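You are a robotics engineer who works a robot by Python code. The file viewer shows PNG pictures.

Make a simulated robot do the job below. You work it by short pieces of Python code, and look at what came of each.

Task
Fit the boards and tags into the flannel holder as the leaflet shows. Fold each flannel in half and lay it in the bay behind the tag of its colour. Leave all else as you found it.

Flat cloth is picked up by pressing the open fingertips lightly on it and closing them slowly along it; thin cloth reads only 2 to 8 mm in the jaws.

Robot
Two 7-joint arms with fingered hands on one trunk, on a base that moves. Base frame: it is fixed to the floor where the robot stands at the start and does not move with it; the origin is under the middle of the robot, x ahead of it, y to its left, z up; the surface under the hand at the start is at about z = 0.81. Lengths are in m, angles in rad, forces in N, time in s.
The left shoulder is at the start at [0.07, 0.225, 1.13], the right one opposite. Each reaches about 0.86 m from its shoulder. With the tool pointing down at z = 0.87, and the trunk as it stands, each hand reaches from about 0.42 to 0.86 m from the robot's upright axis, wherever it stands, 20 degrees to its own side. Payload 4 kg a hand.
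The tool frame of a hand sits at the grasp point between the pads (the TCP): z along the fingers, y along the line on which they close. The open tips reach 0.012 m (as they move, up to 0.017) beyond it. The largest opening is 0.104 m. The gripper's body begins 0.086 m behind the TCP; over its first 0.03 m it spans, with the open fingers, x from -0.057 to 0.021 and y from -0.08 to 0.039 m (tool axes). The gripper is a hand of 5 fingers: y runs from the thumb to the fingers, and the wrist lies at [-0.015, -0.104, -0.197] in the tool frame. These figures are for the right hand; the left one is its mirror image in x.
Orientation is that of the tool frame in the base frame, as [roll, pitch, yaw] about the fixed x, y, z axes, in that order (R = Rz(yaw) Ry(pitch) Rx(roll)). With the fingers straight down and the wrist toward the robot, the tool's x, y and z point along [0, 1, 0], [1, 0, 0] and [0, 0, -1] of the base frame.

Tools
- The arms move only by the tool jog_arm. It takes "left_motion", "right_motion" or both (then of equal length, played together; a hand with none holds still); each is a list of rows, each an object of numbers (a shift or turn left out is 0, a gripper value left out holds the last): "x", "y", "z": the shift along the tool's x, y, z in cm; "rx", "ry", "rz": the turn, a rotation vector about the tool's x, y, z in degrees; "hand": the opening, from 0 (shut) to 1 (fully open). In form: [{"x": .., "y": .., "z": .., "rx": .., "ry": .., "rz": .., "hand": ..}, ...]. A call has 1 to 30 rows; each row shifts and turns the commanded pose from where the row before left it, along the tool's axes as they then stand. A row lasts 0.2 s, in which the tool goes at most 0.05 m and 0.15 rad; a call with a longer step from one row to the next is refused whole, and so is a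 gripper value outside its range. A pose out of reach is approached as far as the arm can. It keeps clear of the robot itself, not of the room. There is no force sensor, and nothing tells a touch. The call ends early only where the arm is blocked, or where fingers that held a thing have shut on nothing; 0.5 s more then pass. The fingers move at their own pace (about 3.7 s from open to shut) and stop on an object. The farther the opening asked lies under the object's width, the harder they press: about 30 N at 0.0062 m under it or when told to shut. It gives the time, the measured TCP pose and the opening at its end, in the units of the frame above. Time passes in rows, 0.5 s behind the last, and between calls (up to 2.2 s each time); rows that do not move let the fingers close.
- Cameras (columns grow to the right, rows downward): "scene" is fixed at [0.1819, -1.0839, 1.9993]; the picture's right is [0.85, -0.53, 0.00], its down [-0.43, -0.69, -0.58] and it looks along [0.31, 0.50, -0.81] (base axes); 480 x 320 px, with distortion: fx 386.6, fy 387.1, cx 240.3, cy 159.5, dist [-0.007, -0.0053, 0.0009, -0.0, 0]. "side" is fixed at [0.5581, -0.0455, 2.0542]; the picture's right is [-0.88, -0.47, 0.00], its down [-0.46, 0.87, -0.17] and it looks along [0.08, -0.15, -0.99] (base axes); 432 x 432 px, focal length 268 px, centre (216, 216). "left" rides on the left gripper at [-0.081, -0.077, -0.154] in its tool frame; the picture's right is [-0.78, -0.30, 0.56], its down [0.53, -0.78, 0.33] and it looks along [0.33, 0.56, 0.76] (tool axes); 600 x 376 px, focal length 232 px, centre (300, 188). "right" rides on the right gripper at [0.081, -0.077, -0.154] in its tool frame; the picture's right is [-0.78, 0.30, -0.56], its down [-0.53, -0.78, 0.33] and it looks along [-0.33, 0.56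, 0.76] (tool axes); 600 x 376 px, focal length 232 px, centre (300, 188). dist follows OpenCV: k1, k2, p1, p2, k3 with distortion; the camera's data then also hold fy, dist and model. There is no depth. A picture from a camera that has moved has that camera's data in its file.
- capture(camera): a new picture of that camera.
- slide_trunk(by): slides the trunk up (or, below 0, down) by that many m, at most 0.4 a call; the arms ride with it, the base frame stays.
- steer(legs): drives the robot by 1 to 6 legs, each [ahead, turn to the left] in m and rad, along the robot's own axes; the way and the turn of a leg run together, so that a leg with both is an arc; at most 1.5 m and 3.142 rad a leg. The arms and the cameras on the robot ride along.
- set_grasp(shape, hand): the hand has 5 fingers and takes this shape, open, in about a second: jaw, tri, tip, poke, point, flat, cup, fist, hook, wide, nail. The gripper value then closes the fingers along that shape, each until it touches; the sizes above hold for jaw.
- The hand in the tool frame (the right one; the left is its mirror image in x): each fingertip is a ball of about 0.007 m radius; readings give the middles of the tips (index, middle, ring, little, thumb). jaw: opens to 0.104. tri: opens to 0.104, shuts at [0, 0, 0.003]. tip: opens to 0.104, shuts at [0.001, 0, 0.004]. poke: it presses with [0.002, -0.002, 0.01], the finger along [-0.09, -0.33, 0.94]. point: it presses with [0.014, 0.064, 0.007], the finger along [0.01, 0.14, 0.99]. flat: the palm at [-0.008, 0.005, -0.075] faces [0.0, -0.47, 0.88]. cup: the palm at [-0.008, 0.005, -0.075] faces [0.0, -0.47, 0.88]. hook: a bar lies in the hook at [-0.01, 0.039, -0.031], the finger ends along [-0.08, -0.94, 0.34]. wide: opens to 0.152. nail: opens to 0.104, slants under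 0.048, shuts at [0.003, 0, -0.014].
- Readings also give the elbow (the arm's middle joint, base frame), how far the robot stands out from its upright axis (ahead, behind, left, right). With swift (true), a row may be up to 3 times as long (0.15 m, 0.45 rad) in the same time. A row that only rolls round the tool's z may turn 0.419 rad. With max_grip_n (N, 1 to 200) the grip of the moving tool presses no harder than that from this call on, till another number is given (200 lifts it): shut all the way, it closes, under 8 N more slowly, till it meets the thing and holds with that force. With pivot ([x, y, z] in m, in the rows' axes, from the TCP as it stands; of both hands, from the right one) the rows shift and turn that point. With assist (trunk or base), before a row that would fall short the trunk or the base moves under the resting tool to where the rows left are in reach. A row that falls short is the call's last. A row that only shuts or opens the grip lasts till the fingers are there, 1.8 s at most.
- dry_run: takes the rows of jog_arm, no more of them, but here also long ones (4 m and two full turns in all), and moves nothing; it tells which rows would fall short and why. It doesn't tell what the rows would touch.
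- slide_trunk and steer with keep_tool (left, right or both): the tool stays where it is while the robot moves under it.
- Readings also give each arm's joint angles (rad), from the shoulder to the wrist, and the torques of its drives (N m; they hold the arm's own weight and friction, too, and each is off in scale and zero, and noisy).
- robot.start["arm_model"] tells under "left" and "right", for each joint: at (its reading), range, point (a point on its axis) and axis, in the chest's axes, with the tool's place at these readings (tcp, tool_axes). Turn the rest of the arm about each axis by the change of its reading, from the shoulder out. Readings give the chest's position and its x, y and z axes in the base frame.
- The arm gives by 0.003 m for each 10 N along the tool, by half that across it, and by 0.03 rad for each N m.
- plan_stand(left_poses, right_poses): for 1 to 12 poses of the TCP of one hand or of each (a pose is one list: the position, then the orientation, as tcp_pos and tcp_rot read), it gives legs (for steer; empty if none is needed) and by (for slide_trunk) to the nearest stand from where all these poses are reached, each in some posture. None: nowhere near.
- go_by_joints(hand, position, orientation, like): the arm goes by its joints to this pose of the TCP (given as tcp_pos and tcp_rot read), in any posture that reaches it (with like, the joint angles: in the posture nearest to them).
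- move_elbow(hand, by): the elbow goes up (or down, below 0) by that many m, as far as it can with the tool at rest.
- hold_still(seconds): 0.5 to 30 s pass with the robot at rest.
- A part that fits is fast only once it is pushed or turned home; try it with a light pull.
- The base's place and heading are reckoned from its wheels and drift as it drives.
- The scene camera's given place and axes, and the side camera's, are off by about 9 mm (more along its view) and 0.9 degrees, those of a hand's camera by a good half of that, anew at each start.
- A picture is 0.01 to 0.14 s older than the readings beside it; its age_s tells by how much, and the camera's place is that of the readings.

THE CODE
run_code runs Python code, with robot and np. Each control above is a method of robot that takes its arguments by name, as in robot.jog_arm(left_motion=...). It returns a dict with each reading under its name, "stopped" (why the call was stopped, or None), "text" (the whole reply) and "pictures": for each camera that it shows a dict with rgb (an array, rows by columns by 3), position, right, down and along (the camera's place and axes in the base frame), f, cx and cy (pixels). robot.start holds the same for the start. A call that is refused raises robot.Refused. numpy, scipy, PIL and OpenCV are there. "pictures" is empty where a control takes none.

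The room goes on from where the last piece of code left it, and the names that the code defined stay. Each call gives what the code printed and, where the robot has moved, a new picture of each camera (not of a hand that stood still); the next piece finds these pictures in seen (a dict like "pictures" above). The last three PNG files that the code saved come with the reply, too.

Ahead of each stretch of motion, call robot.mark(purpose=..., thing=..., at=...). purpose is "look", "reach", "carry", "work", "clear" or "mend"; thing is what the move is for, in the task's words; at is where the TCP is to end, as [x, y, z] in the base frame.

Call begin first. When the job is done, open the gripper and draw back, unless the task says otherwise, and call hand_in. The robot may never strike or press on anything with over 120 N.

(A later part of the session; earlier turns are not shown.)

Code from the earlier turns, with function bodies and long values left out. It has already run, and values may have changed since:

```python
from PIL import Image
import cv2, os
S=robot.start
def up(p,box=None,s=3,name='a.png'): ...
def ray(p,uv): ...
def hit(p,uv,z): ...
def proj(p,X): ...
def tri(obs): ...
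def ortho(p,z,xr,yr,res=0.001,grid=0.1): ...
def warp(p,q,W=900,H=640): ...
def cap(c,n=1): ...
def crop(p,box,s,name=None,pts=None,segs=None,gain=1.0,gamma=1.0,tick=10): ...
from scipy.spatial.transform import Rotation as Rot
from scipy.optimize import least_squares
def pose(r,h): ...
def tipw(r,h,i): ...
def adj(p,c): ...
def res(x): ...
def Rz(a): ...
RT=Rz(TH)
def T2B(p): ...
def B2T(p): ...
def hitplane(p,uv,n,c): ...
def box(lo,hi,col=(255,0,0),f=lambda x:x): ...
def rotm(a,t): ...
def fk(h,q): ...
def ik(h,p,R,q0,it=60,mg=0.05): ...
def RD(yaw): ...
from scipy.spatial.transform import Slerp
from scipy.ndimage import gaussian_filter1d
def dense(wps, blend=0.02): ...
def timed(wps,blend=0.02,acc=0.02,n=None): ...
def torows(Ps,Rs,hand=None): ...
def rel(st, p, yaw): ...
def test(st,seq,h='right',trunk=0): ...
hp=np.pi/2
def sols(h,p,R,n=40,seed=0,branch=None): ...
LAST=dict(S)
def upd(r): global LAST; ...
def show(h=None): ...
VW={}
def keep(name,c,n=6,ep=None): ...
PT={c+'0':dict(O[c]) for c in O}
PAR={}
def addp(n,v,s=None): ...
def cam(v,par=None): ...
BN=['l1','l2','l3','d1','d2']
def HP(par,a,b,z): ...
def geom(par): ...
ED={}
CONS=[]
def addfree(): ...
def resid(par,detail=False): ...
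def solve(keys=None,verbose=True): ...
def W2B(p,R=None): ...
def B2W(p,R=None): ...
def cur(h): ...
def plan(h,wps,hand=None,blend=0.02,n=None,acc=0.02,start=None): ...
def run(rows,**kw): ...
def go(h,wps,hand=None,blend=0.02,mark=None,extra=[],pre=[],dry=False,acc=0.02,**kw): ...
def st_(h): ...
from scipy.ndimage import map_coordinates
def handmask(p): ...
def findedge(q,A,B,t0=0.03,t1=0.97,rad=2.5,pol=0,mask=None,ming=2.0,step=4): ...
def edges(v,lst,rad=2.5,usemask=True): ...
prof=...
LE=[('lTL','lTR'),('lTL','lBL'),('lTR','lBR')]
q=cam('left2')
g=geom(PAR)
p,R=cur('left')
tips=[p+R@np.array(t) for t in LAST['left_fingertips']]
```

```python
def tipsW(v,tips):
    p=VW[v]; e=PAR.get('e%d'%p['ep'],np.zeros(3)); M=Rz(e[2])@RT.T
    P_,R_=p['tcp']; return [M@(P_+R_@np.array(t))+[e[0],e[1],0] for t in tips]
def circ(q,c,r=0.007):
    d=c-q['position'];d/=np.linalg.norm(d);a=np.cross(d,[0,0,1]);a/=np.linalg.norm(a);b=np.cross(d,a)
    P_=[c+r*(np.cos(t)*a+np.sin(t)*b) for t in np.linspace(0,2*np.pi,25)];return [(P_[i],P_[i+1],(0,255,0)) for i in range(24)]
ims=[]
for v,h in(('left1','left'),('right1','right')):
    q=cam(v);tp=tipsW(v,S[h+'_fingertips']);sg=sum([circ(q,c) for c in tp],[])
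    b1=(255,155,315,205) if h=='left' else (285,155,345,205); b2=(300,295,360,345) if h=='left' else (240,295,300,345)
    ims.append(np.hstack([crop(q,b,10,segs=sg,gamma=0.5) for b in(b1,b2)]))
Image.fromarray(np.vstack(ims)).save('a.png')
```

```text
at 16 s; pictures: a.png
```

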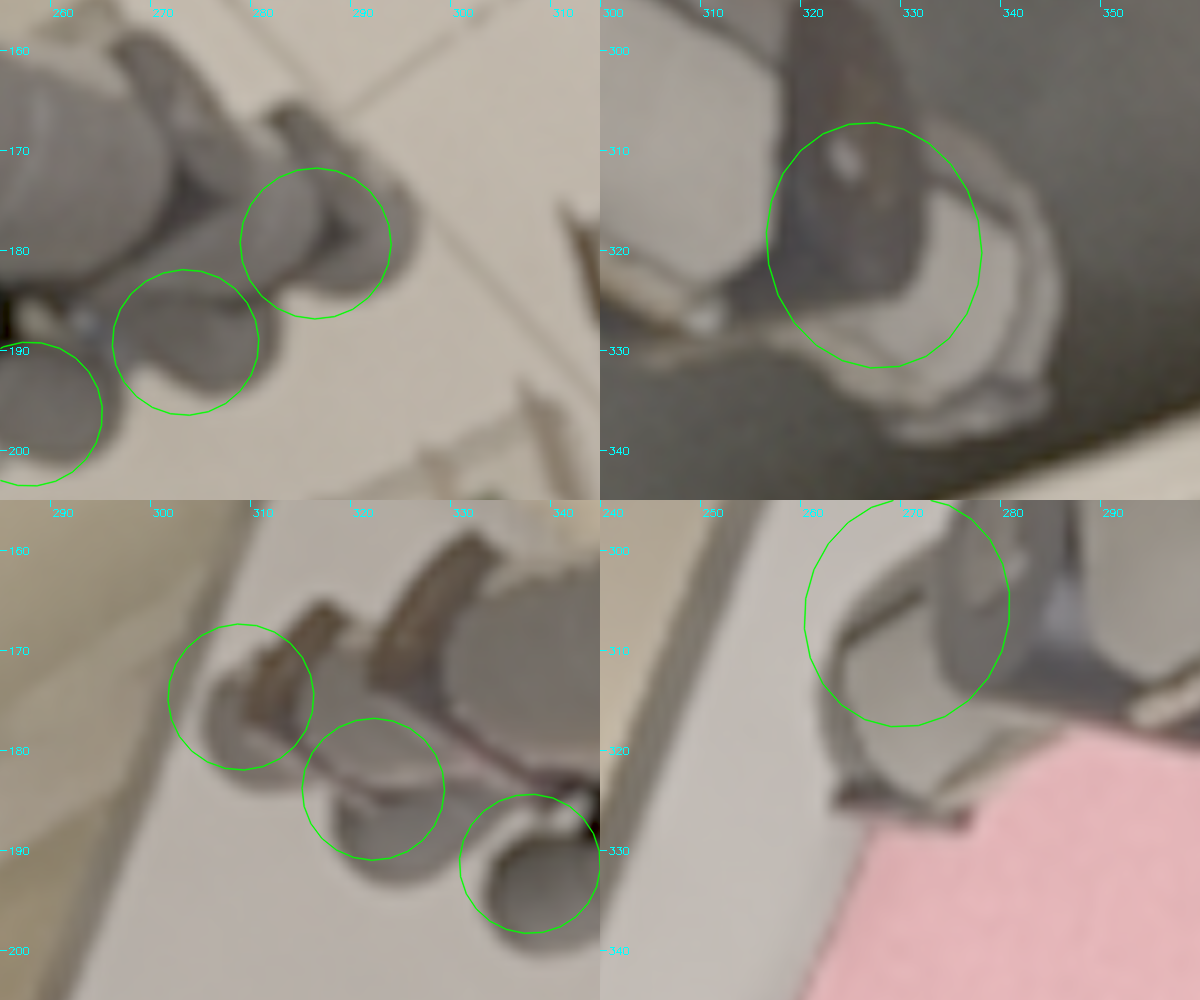

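```python
TIP=[('left1',S['left_fingertips'][0],(289.8,177.3),1),('left1',S['left_fingertips'][1],(276,188),1),('left1',S['left_fingertips'][2],(260.2,194.8),1),('left1',S['left_fingertips'][4],(335,321),1.5),
('right1',S['right_fingertips'][0],(312.3,177.3),1),('right1',S['right_fingertips'][1],(325,187),1),('right1',S['right_fingertips'][2],(340,194),1),('right1',S['right_fingertips'][4],(272,312.5),1.5)]
def tipcons(par,g):
    o=[]
    for v,t,uv,s in TIP:
        p=VW[v];q=adj(p,par['c_'+p['cam']]);o+=list((proj(q,p['tcp'][0]+p['tcp'][1]@np.array(t))-uv)/s)
    return o
CONS.append(tipcons)
edges('left3',[('lTR','lBR',0.03,0.65),('lTL','lTR'),('lTL','lBL'),('d2Lf','d2Rf',0.55,0.97),('d1Lf','d1Rf',0.58,0.97),('qFR','qNR',0.1,0.95),('l2Lf','l2Rf'),('l2Ln','l2Rn'),('l3Lf','l3Rf',0.4,0.9),('l1Ln','l1Rn')])
solve();print(resid(PAR,True));print(np.round(tipcons(PAR,None),1))
crop(VW['left3'],(380,0,600,300),4,'a.png',gamma=0.5)
```

```text
rms 0.6199562870347813
c_scene [-0.0008  0.0011 -0.0037 -0.0113 -0.0044 -0.0172] +- [3.3 3.9 2.2 2.6 2.3 1.7]
c_side [ 0.0026  0.0089  0.0007 -0.0112  0.0054 -0.0173] +- [3.6 3.2 1.8 2.4 2.9 1.8]
c_left [-0.0012 -0.0031  0.0083  0.0011 -0.0029  0.0047] +- [0.5 0.5 0.9 1.2 0.7 1.2]
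c_right [-0.0003 -0.0036 -0.0023  0.0027 -0.0014  0.0016] +- [0.6 0.7 0.9 2.  1.6 1.2]
e0 [-0.0134 -0.0019  0.0103] +- [0.8 1.2 1.4]
zt [0.8032] +- [1.6]
H [ 0.4986 -0.5477  0.0096] +- [0.6 0.6 1.6]
hL [0.6546] +- [1.1]
htw [0.0083] +- [0.3]
hzw [0.8512] +- [1.3]
hzf [0.8108] +- [1.3]
hD [0.278] +- [20.]
hlip [0.3103] +- [1.1]
Bl1 [ 0.5477 -0.5283  0.011 ] +- [0.6 0.8 2.1]
Bl2 [ 0.5825 -0.528   0.0104] +- [0.6 0.6 1.6]
Bl3 [ 0.6175 -0.5274  0.0087] +- [0.6 0.6 2. ]
Bd1 [ 0.6527 -0.5273  0.0066] +- [0.7 0.6 3. ]
Bd2 [ 0.6872 -0.5271  0.0124] +- [0.8 0.7 2.4]
bL [0.2747] +- [0.5]
bzl [0.8789] +- [1.]
bzd [0.9028] +- [1.]
bt [0.0062] +- [0.1]
{'scene0': {'l1L': [-1.2, -0.5], 'tr': [-1.4, 0.6]}, 'side0': {}, 'right0': {}, 'left0': {}, 'left1': {'fBL': [-0.2, -1.2], 'd2L': [-1.1, 0.2], 'd1R': [0.6, -1.2], 'qFR': [-1.0, 0.0]}, 'right1': {'d1R': [-0.3, 1.4], 'l3R': [-1.6, 0.5]}, 'left2': {}, 'left3': {'d2Lf-d2Rf': [-0.57, -1.07]}}
[-0.2  0.5  0.3 -0.1  0.2  0.3 -1.8 -0.5 -0.9  0.4 -0.4 -0.1  0.3  0.4  1.  -0.9]
at 16 s; pictures: a.png
```

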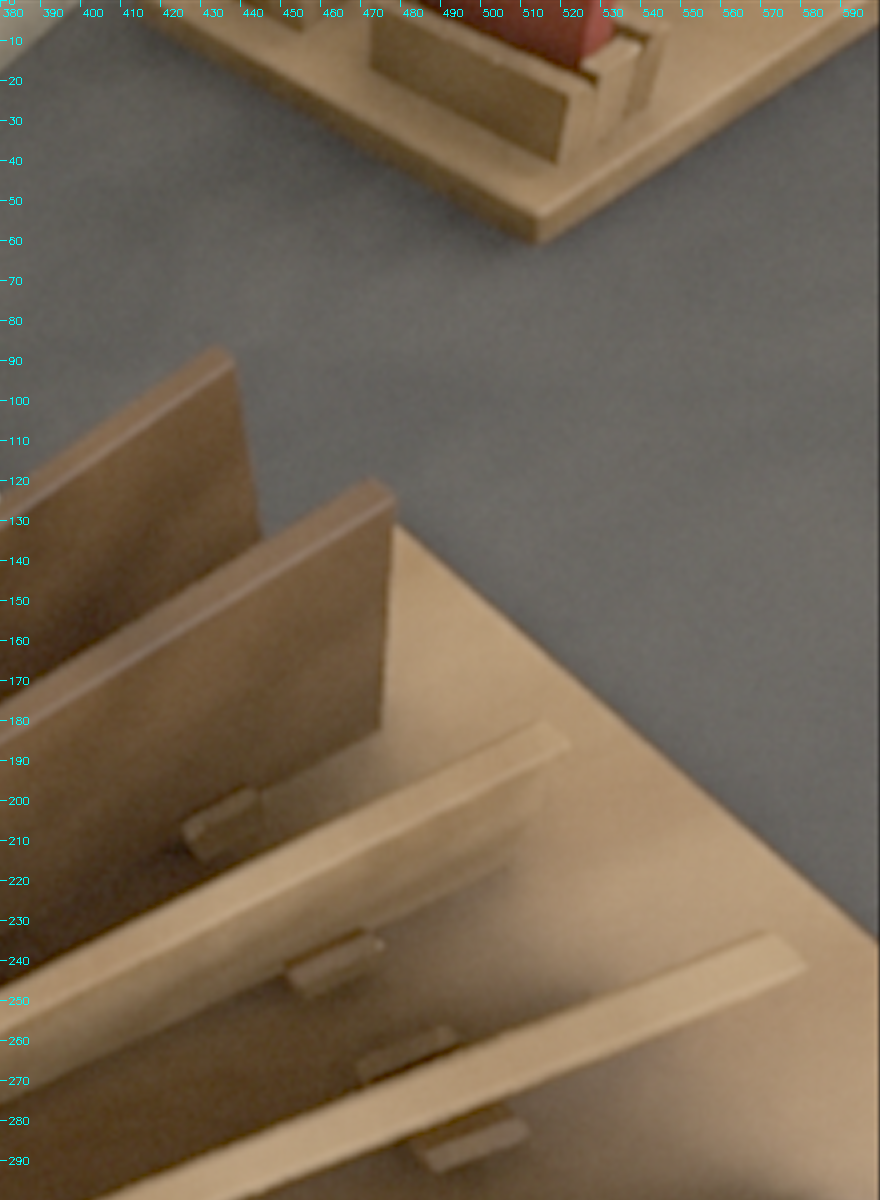

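```python
PT['left3']=dict(d1Rf=(473.3,119.3),d1Rn=(479,124),d2Rf=(434.3,85.8),l3Rf=(516,179.8),l3Rn=(522.7,186),l2Rf=(572.8,232.8),l2Rn=(582,241.5),kNL=(515,52))
solve(verbose=False);print(PAR['Bd1'],PAR['bzd'],PAR['bL'])
r=go('left',[((0.6525,-0.5300,0.896),0.009,0.003)],hand=0.0,mark=('reach','end board'),extra=[{},{'hand':0.0},{}])
print(LAST['left_fingertips'])
keep('left4','left',6)
if 0.002<LAST['left_opening']<0.009:
    r=go('left',[((0.6525,-0.5300,0.92),0.009,0.012),((0.6525,-0.5300,0.995),0.009,0.03)],mark=('carry','end board'),blend=0)
    print(LAST['left_fingertips'])
    keep('left5','left',6)
    Image.fromarray(np.vstack([crop(VW[v],(150,60,600,376),2.4,gamma=0.5,tick=20) for v in('left4','left5')])).save('a.png')
```

```text
[ 0.6524 -0.5274  0.0066] [0.9034] [0.2744]
5 rows; err mm [ 0.  -0.   0.5] rot deg [-0.12  0.09 -0.06]
left [ 0.6525 -0.53    0.8965] yaw 0.46 open 0.0 q [1.161, 0.222, -1.157, 1.251, 0.583, -1.318, 0.925] tq [18.38, 1.49, 2.88, 2.67, -0.43, 0.06, -0.07] elb [ 0.34 -0.29  1.06] chest z 1.1794 t 17.3
[[-0.007, 0.0063, 0.0042], [0.0092, 0.0062, 0.0037], [0.0277, 0.0066, 0.0002], [0.0434, 0.003, -0.0115], [0.0001, -0.0076, 0.003]]
at 17 s; pictures: scene, left, side
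```

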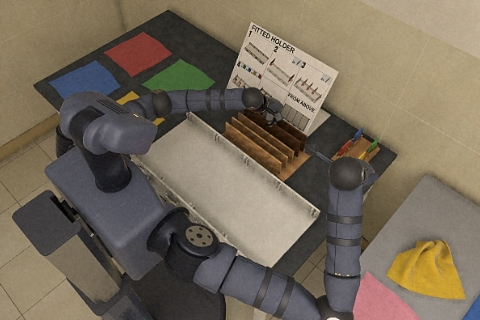

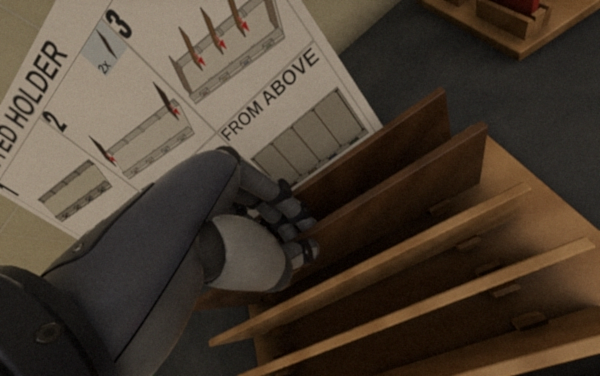

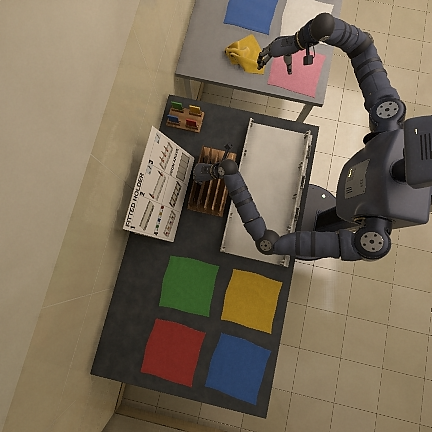

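```python
g=geom(PAR)
keep('left4','left',12)
tp=tipsW('left4',LAST['left_fingertips']);q=cam('left4');sg=sum([circ(q,c) for c in tp],[])
a=crop(q,(240,170,360,300),6,gamma=0.45); b=crop(q,(240,170,360,300),6,gamma=0.45,segs=sg+[(g['d1Lf'],g['d1Rf']),(g['d1Ln'],g['d1Rn'])])
Image.fromarray(np.hstack([a,b])).save('a.png')
crop(q,(160,60,600,376),3,'b.png',gamma=0.5,segs=[(g[b+'L'+k],g[b+'R'+k]) for b in BN for k in 'fn'],tick=20)
```

```text
at 17 s; pictures: a.png, b.png
```

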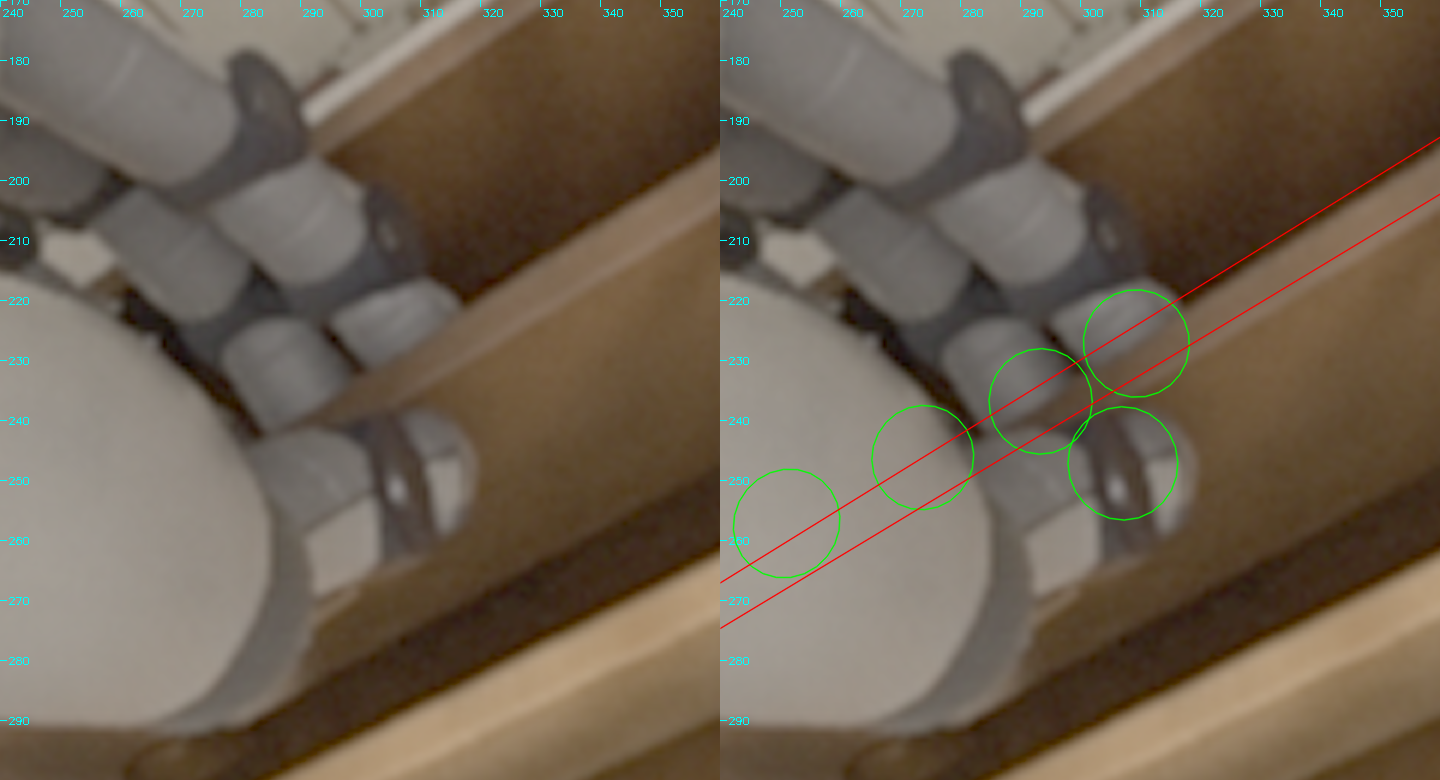

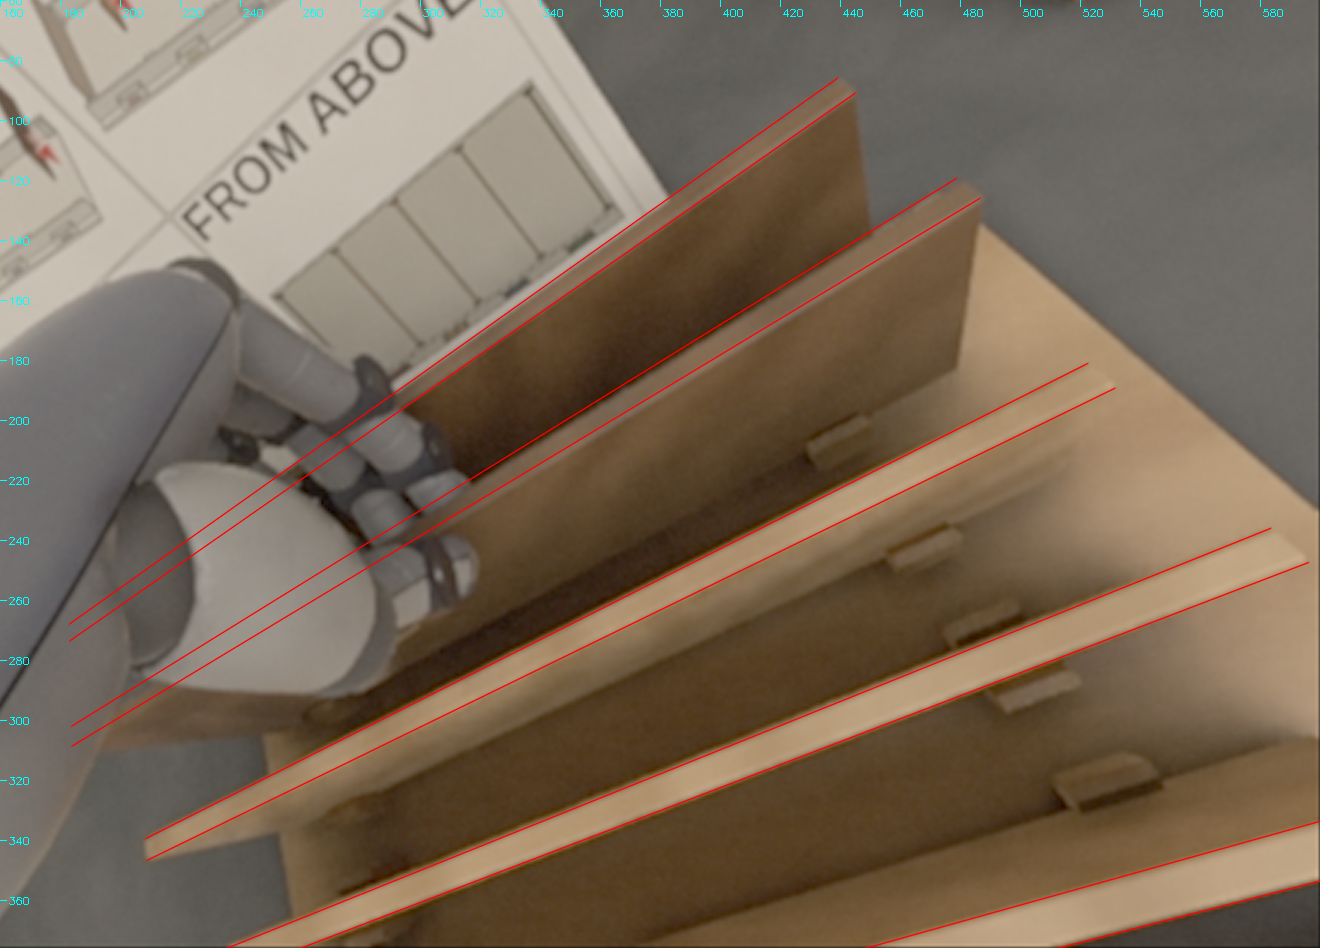

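```python
r=go('left',[((0.6525,-0.5300,0.92),0.009,0.012),((0.6525,-0.5300,0.995),0.009,0.03)],mark=('carry','end board'),blend=0)
print(LAST['left_fingertips'])
keep('left5','left',8);keep('right5','right',8);keep('scene5','scene',6)
crop(VW['left5'],(150,60,600,376),3,'a.png',gamma=0.5,tick=20)
crop(VW['right5'],(0,0,300,260),3,'b.png',gamma=0.7,tick=20)
```

```text
6 rows; err mm [-0.1  0.5 -0.1] rot deg [-0.12  0.2   0.06]
left [ 0.6524 -0.5295  0.9949] yaw 0.57 open 0.0 q [1.311, 0.218, -1.093, 1.29, 0.686, -1.482, 0.883] tq [19.46, 1.09, 3.51, 2.42, -0.53, 0.35, -0.16] elb [ 0.36 -0.29  1.1 ] chest z 1.1789 t 18.9
[[-0.0056, 0.0084, 0.0037], [0.0142, 0.0059, 0.0033], [0.0269, 0.0019, -0.0009], [0.0422, 0.0031, -0.0121], [-0.0022, -0.0077, 0.0034]]
at 19 s; pictures: scene, left, side, a.png, b.png
```

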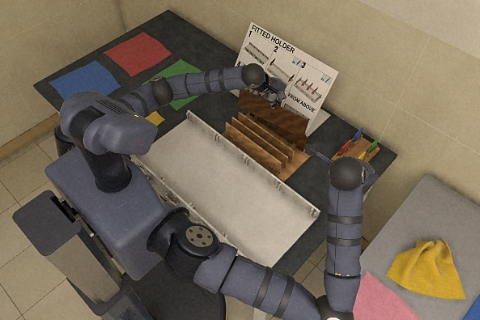

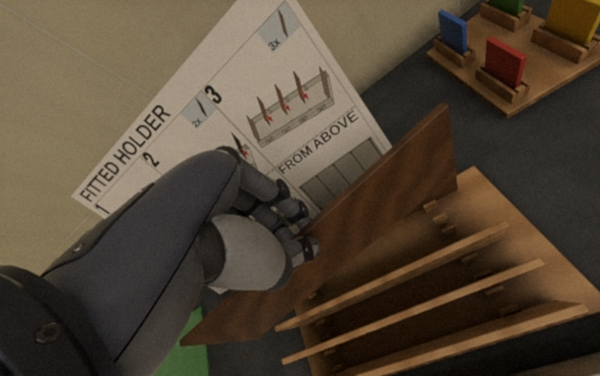

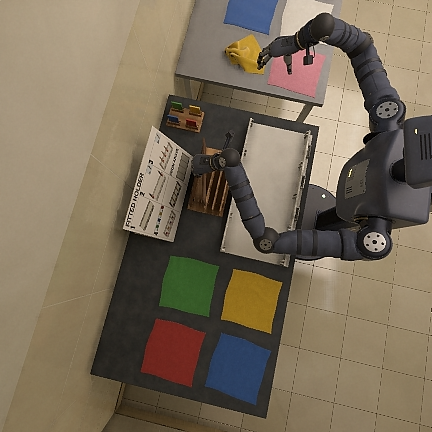

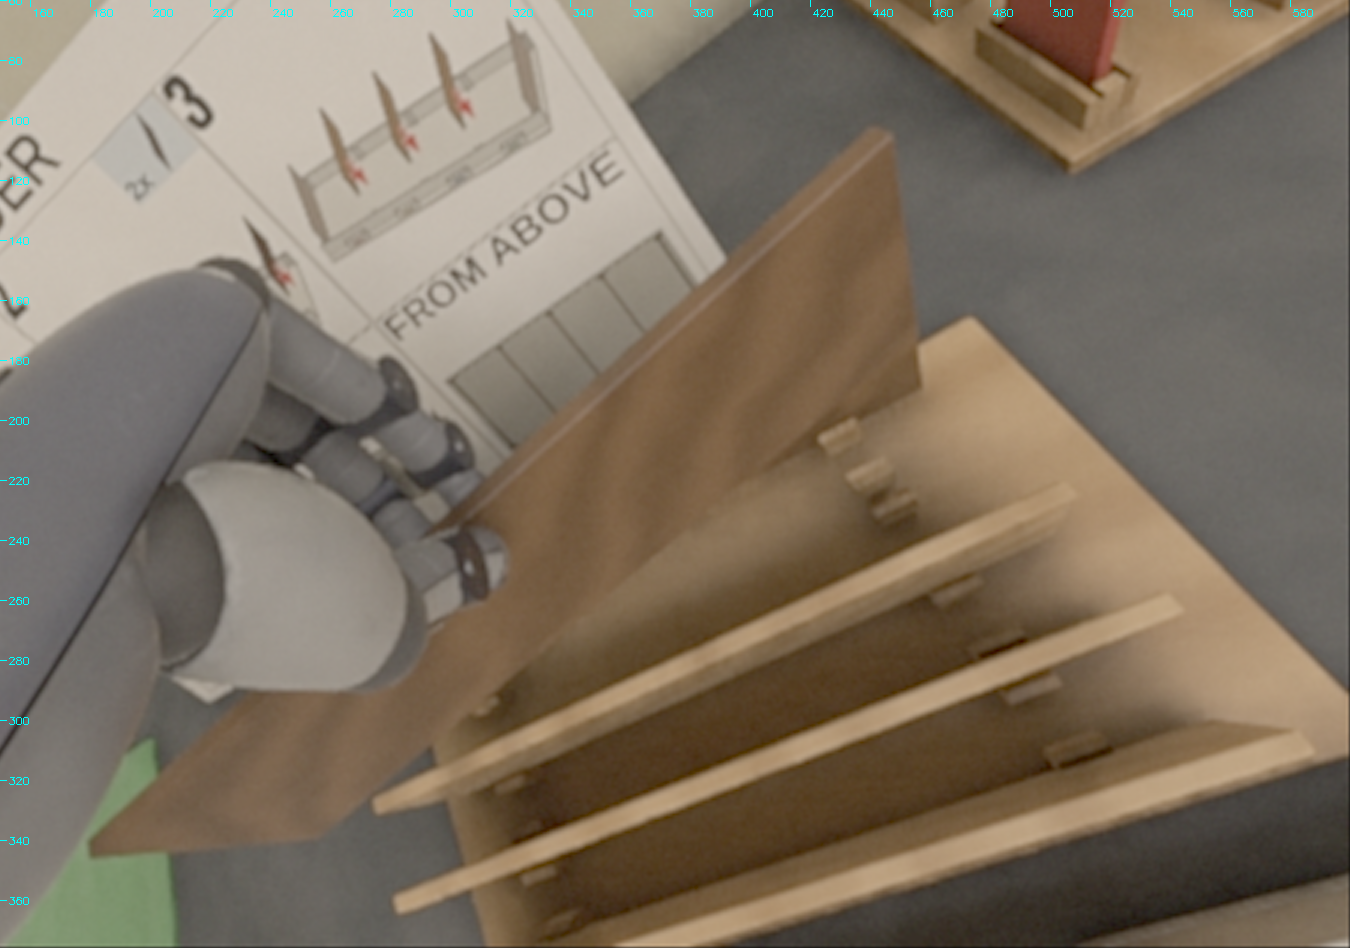

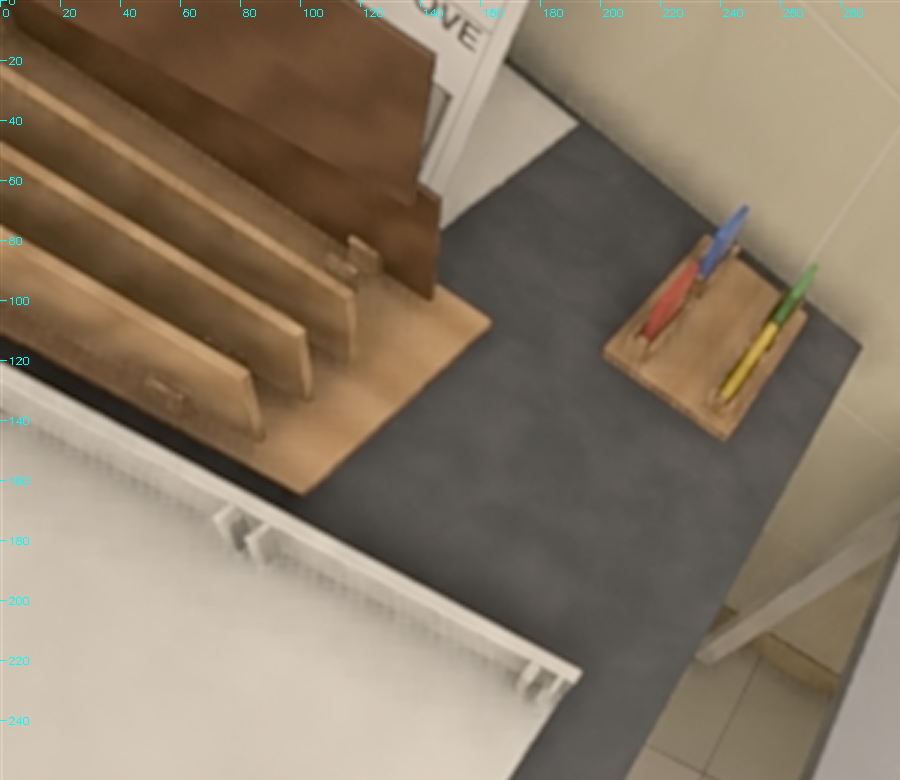

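```python
print({k:PAR[k] for k in PAR if k.startswith('p_q') or k.startswith('p_k')})
def bcorn(p,R,L,Hh,t):
    # board frame: origin at the middle of the top edge; x along the length, y across, z down (as the tool's axes)
    return {a+b+c:p+R@np.array([sx*L/2,sy*t/2,sz*Hh]) for a,sx in(('R',-1),('L',1)) for b,sz in(('t',0),('b',1)) for c,sy in(('n',-1),('f',1))}
def fitboard(h,obs,Hh,x0=None,eds=None,fitH=False,L=None,t=None,tcp=None,sig=None,verbose=True):
    L=L or PAR['bL'][0];t=t or 0.006
    p,R=tcp or cur(h); x=np.r_[x0 if x0 is not None else [0,0,-0.007,0,0,0],Hh]; xp=x.copy()
    sig=np.r_[sig if sig is not None else [0.01,0.0015,0.006,0.2,0.2,0.3],0.01 if fitH else 1e-5]
    def cs(x): return bcorn(p+R@x[:3],R@Rot.from_rotvec(x[3:6]).as_matrix(),L,x[6],t)
    cams={v:cam(v) for v in set(list(obs)+list(eds or {}))};E=[]
    def f(x):
        c=cs(x);r=[]
        for v,o in obs.items():
            for k,uv in o.items(): r+=list((proj(cams[v],c[k])-uv)/0.8)
        for v,a,b,nx,w in E:
            q=cams[v];n=np.cross(c[a]-q['position'],c[b]-q['position']);n=np.array([n@q['right'],n@q['down'],n@q['along']]);n/=np.hypot(n[0],n[1]);r+=list((nx@n[:2]+n[2])*q['f']*w)
        d=(x-xp);d[1]=x[1]+0.007*(-x[3])*1.0 if False else x[1]
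        return np.r_[r,d/sig]
    if obs: s=least_squares(f,x,loss='soft_l1');x=s.x
    for rad in((3.0,1.5) if eds else ()):
        c=cs(x);E.clear()
        for v,l in eds.items():
            for e in l:
                r=findedge(cams[v],c[e[0]],c[e[1]],*(e[2:4] if len(e)>2 else (0.05,0.95)),rad=rad,ming=1.0)
                if r is not None:E.append((v,e[0],e[1])+r)
                elif rad<2: print('miss',v,e)
        s=least_squares(f,x,loss='soft_l1');x=s.x
    sdv=np.sqrt(np.diag(np.linalg.inv(s.jac.T@s.jac)))
    if verbose: print('pos mm',(x[:3]*1000).round(1),'rot deg',np.degrees(x[3:6]).round(2),'H',x[6].round(4),'sd',(sdv[:3]*1000).round(1),np.degrees(sdv[3:6]).round(2),'res',s.fun[:-7].round(1))
    return x,cs(x)
def bsegs(c,col=(255,0,0)):
    return [(c[a],c[b],col) for a,b in[('Rtn','Ltn'),('Rtf','Ltf'),('Rtn','Rbn'),('Ltn','Lbn'),('Rbn','Lbn'),('Rtn','Rtf'),('Ltn','Ltf')]]
xb,c=fitboard('left',{'left5':dict(Rtn=(447.3,105.7),Rtf=(442,101.7),Rbn=(457.3,188),Ltn=(179.3,344.7),Lbn=(256.7,339)),'right5':dict(Rtn=(144.7,19.3),Rbn=(138.7,68))},0.092,fitH=True)
print(c)
crop(cam('left5'),(150,60,600,376),3,'a.png',gamma=0.5,tick=20,segs=bsegs(c))
crop(cam('scene5'),(220,60,330,170),8,'b.png',gamma=0.7,segs=bsegs(c))
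```

```text
{'p_kFR': array([ 0.9052, -0.869 ,  0.8159]), 'p_kNL': array([ 0.7386, -0.7609,  0.8138]), 'p_kNR': array([ 0.736 , -0.8682,  0.8124]), 'p_qFL': array([ 0.6997, -0.3765,  0.8101]), 'p_qFR': array([ 0.7031, -0.6962,  0.8081]), 'p_kFL': array([ 0.9073, -0.7602,  0.8128]), 'p_qNR': array([ 0.5354, -0.6977,  0.8082])}
pos mm [ 2.1 -0.  -6.9] rot deg [  4.65   2.75 -12.65] H 0.0947 sd [0.6 0.5 0.6] [0.48 0.31 0.21] res [  0.9  -0.5  -2.1   0.3   0.  -18.8  -0.1   0.   -0.   -0.   -0.8   0.6  -3.3   2.4]
{'Rtn': array([ 0.6805, -0.6615,  0.9944]), 'Rtf': array([ 0.6863, -0.6601,  0.9939]), 'Rbn': array([ 0.672 , -0.6581,  0.9002]), 'Rbf': array([ 0.6778, -0.6568,  0.8997]), 'Ltn': array([ 0.6184, -0.3946,  1.0096]), 'Ltf': array([ 0.6242, -0.3933,  1.0091]), 'Lbn': array([ 0.6099, -0.3913,  0.9153]), 'Lbf': array([ 0.6158, -0.3899,  0.9149])}
at 19 s; pictures: a.png, b.png
```

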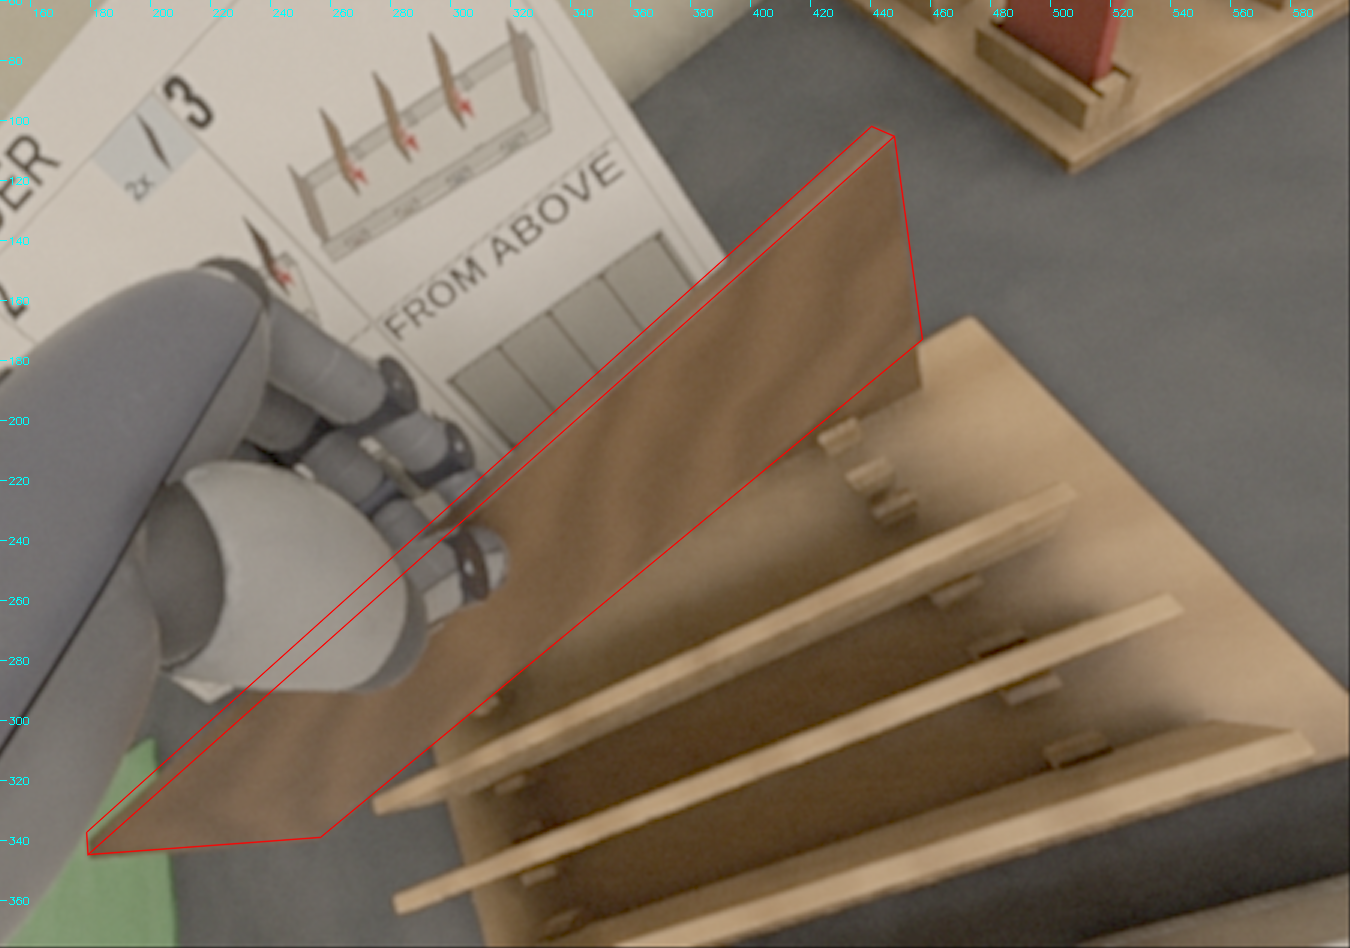

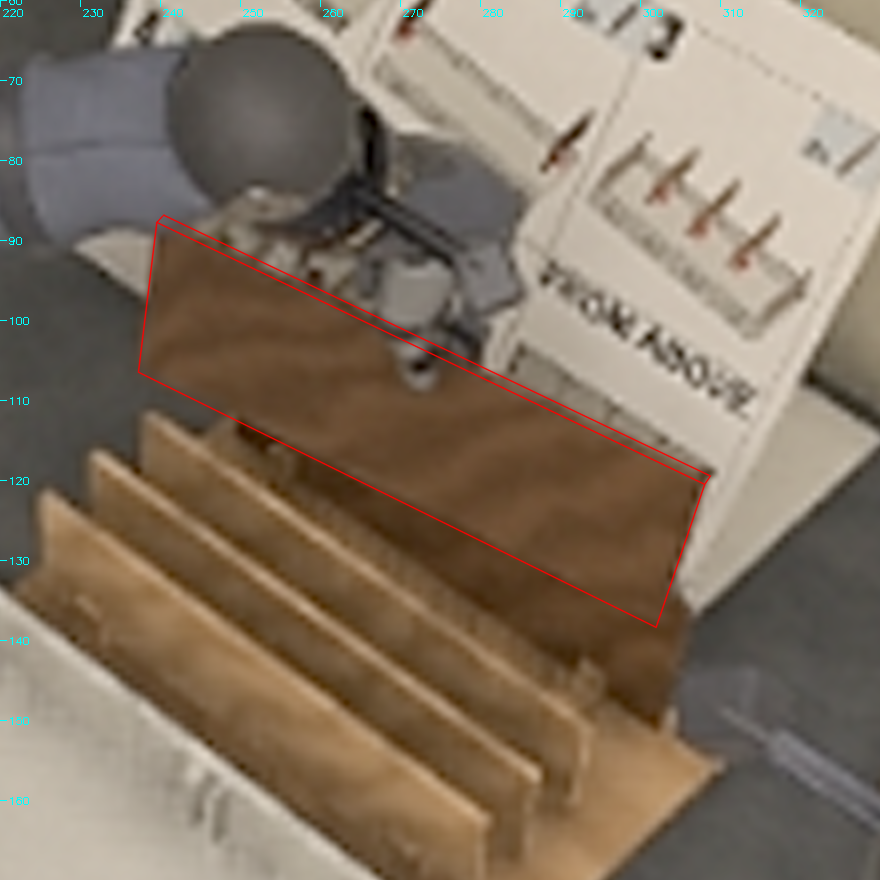

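```python
xb,c=fitboard('left',{'left5':dict(Rtn=(447.3,105.7),Rtf=(442,101.7),Ltn=(179.3,344.7),Lbn=(256.7,339)),'right5':dict(Rtn=(144.7,19.3),Rbn=(138.7,68))},0.094,fitH=True,
  eds={'left5':[('Rtf','Ltf',0.03,0.42),('Rtn','Rbn'),('Ltn','Lbn'),('Rbn','Lbn',0.75,0.98),('Rtn','Ltn',0.85,0.98)],'right5':[('Rtn','Rbn'),('Rbn','Lbn',0.03,0.4)],'scene5':[('Rbn','Lbn')]})
HD=xb[6]
def handfor(xb,pb,Rb):
    "hand pose that puts the board's top middle at pb with axes Rb"
    R=Rb@Rot.from_rotvec(xb[3:6]).as_matrix().T; return np.array(pb)-R@xb[:3],R
def slotpose(xb,b,zbot,a=None,yaw=-hp):
    a=-PAR['hD'][0]/2 if a is None else a
    return handfor(xb,HP(PAR,a,b,zbot+xb[6]),RD(yaw+PAR['H'][2]))
p1,R1=slotpose(xb,0.314,0.885);print(p1)
p0,R0=cur('left');Rm=Slerp([0,1],Rot.from_matrix([R0,R1]))(0.6).as_matrix();pm=p0+0.6*(p1-p0);pm[2]=0.995
r=go('left',[(pm,Rm,0.035),(p1,R1,0.035)],mark=('carry','end board'),blend=0.04,acc=0.01)
print(LAST['left_fingertips'])
keep('left6','left',10);keep('scene6','scene',6);keep('side6','side',4)
crop(VW['left6'],(0,0,600,376),2.3,'a.png',gamma=0.7,tick=20)
```

```text
miss left5 ('Rtn', 'Ltn', 0.85, 0.98)
pos mm [ 1.1 -0.1 -5.5] rot deg [  4.14   3.13 -13.29] H 0.0923 sd [0.2 0.2 0.4] [0.25 0.17 0.07] res [ 0.5 -0.3 -2.4  0.6  2.   1.8 -0.5  0.7  0.5  2.3 -2.   1.5 -0.1 -0.6  0.6 -0.1  0.   0.2 -0.7  0.3 -0.6  0.1 -0.1  0.1 -0.   0.5]
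[ 0.3555 -0.2351  0.972 ]
20 rows; err mm [0.  0.8 0.2] rot deg [-0.2  -0.18  0.27]
left [ 0.3555 -0.2344  0.9722] yaw -102.42 open 0.0 q [0.742, 1.314, -0.658, 1.805, 2.133, -1.609, -1.337] tq [9.93, 11.17, 3.87, 0.63, 0.87, -0.15, -0.09] elb [ 0.11 -0.03  1.12] chest z 1.1791 t 23.4
[[-0.0056, 0.0084, 0.0037], [0.0122, 0.0051, 0.0031], [0.027, 0.0023, 0.0], [0.0422, 0.0031, -0.0121], [-0.0012, -0.0081, 0.0027]]
at 23 s; pictures: scene, left, side, a.png
```

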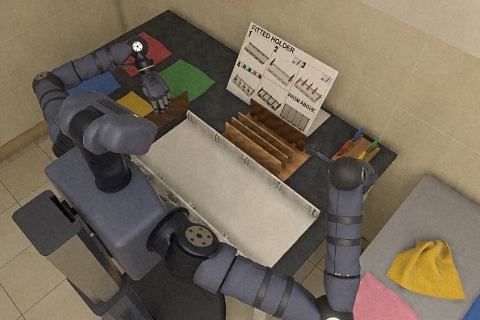

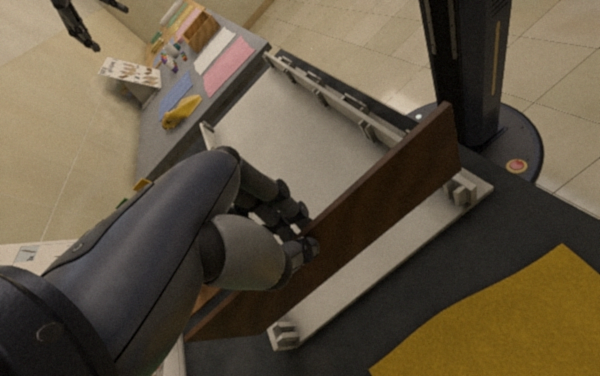

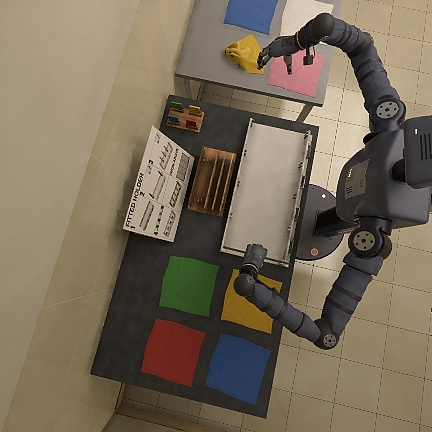

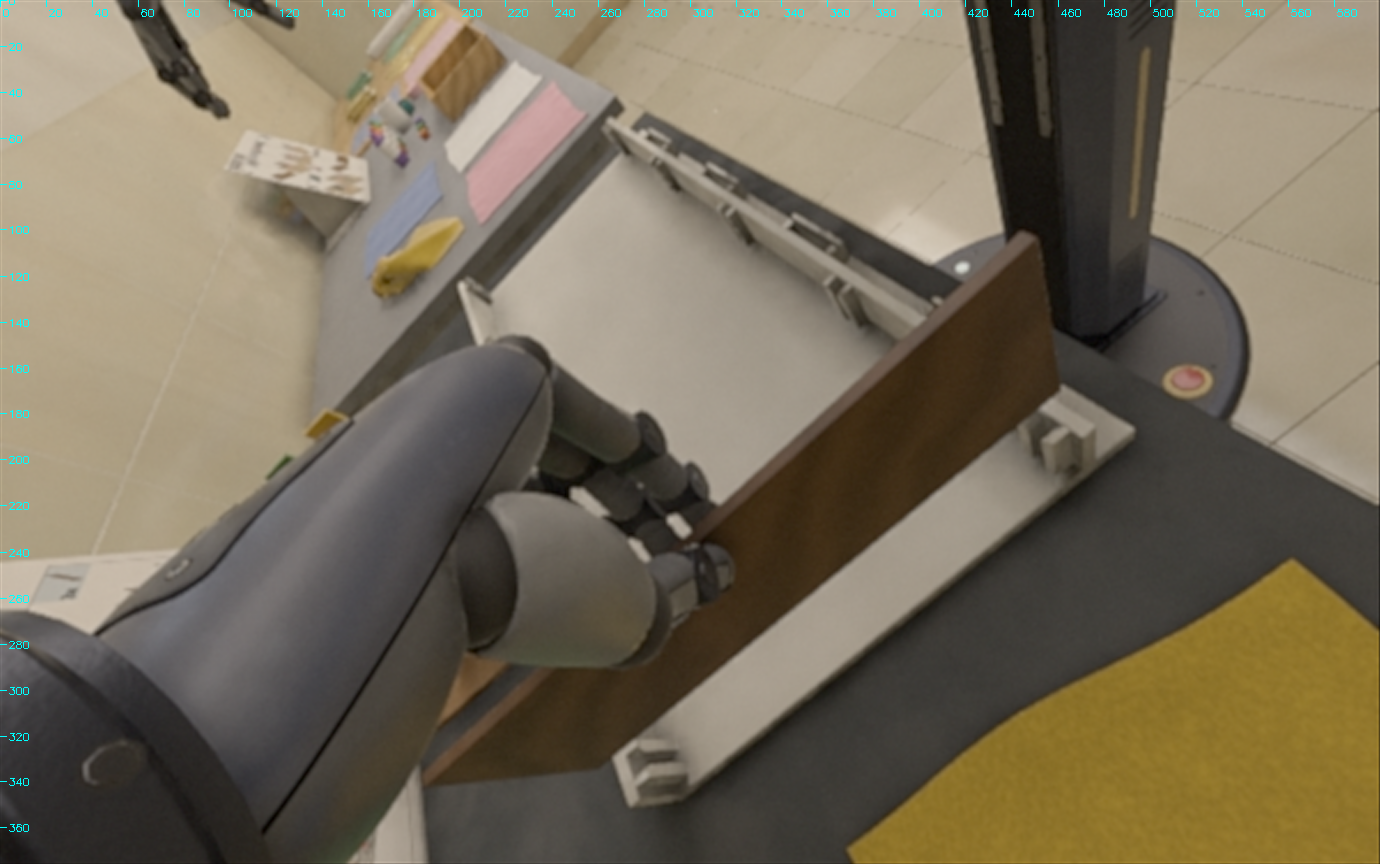

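```python
keep('left6','left',20)
q=cam('left6')
a=crop(q,(430,155,500,220),10,gamma=1.0,gain=1.5,tick=5);b=crop(q,(245,300,315,365),10,gamma=1.0,gain=1.5,tick=5)
Image.fromarray(np.hstack([a,b])).save('a.png')
crop(q,(190,35,430,175),5.8,'b.png',gain=1.3)
a=crop(VW['right1'],(60,155,110,200),14,gamma=1.5,tick=5);b=crop(VW['right0'],(35,108,85,153),14,gamma=1.2,tick=5)
a2=crop(VW['right0'],(215,345,265,376),14,gamma=1.2,tick=5);b2=crop(VW['left1'],(495,275,545,306),14,gain=1.5,tick=5)
Image.fromarray(np.vstack([np.hstack([a,b]),np.hstack([a2,b2])])).save('c.png')
```

```text
at 23 s; pictures: a.png, b.png, c.png
```

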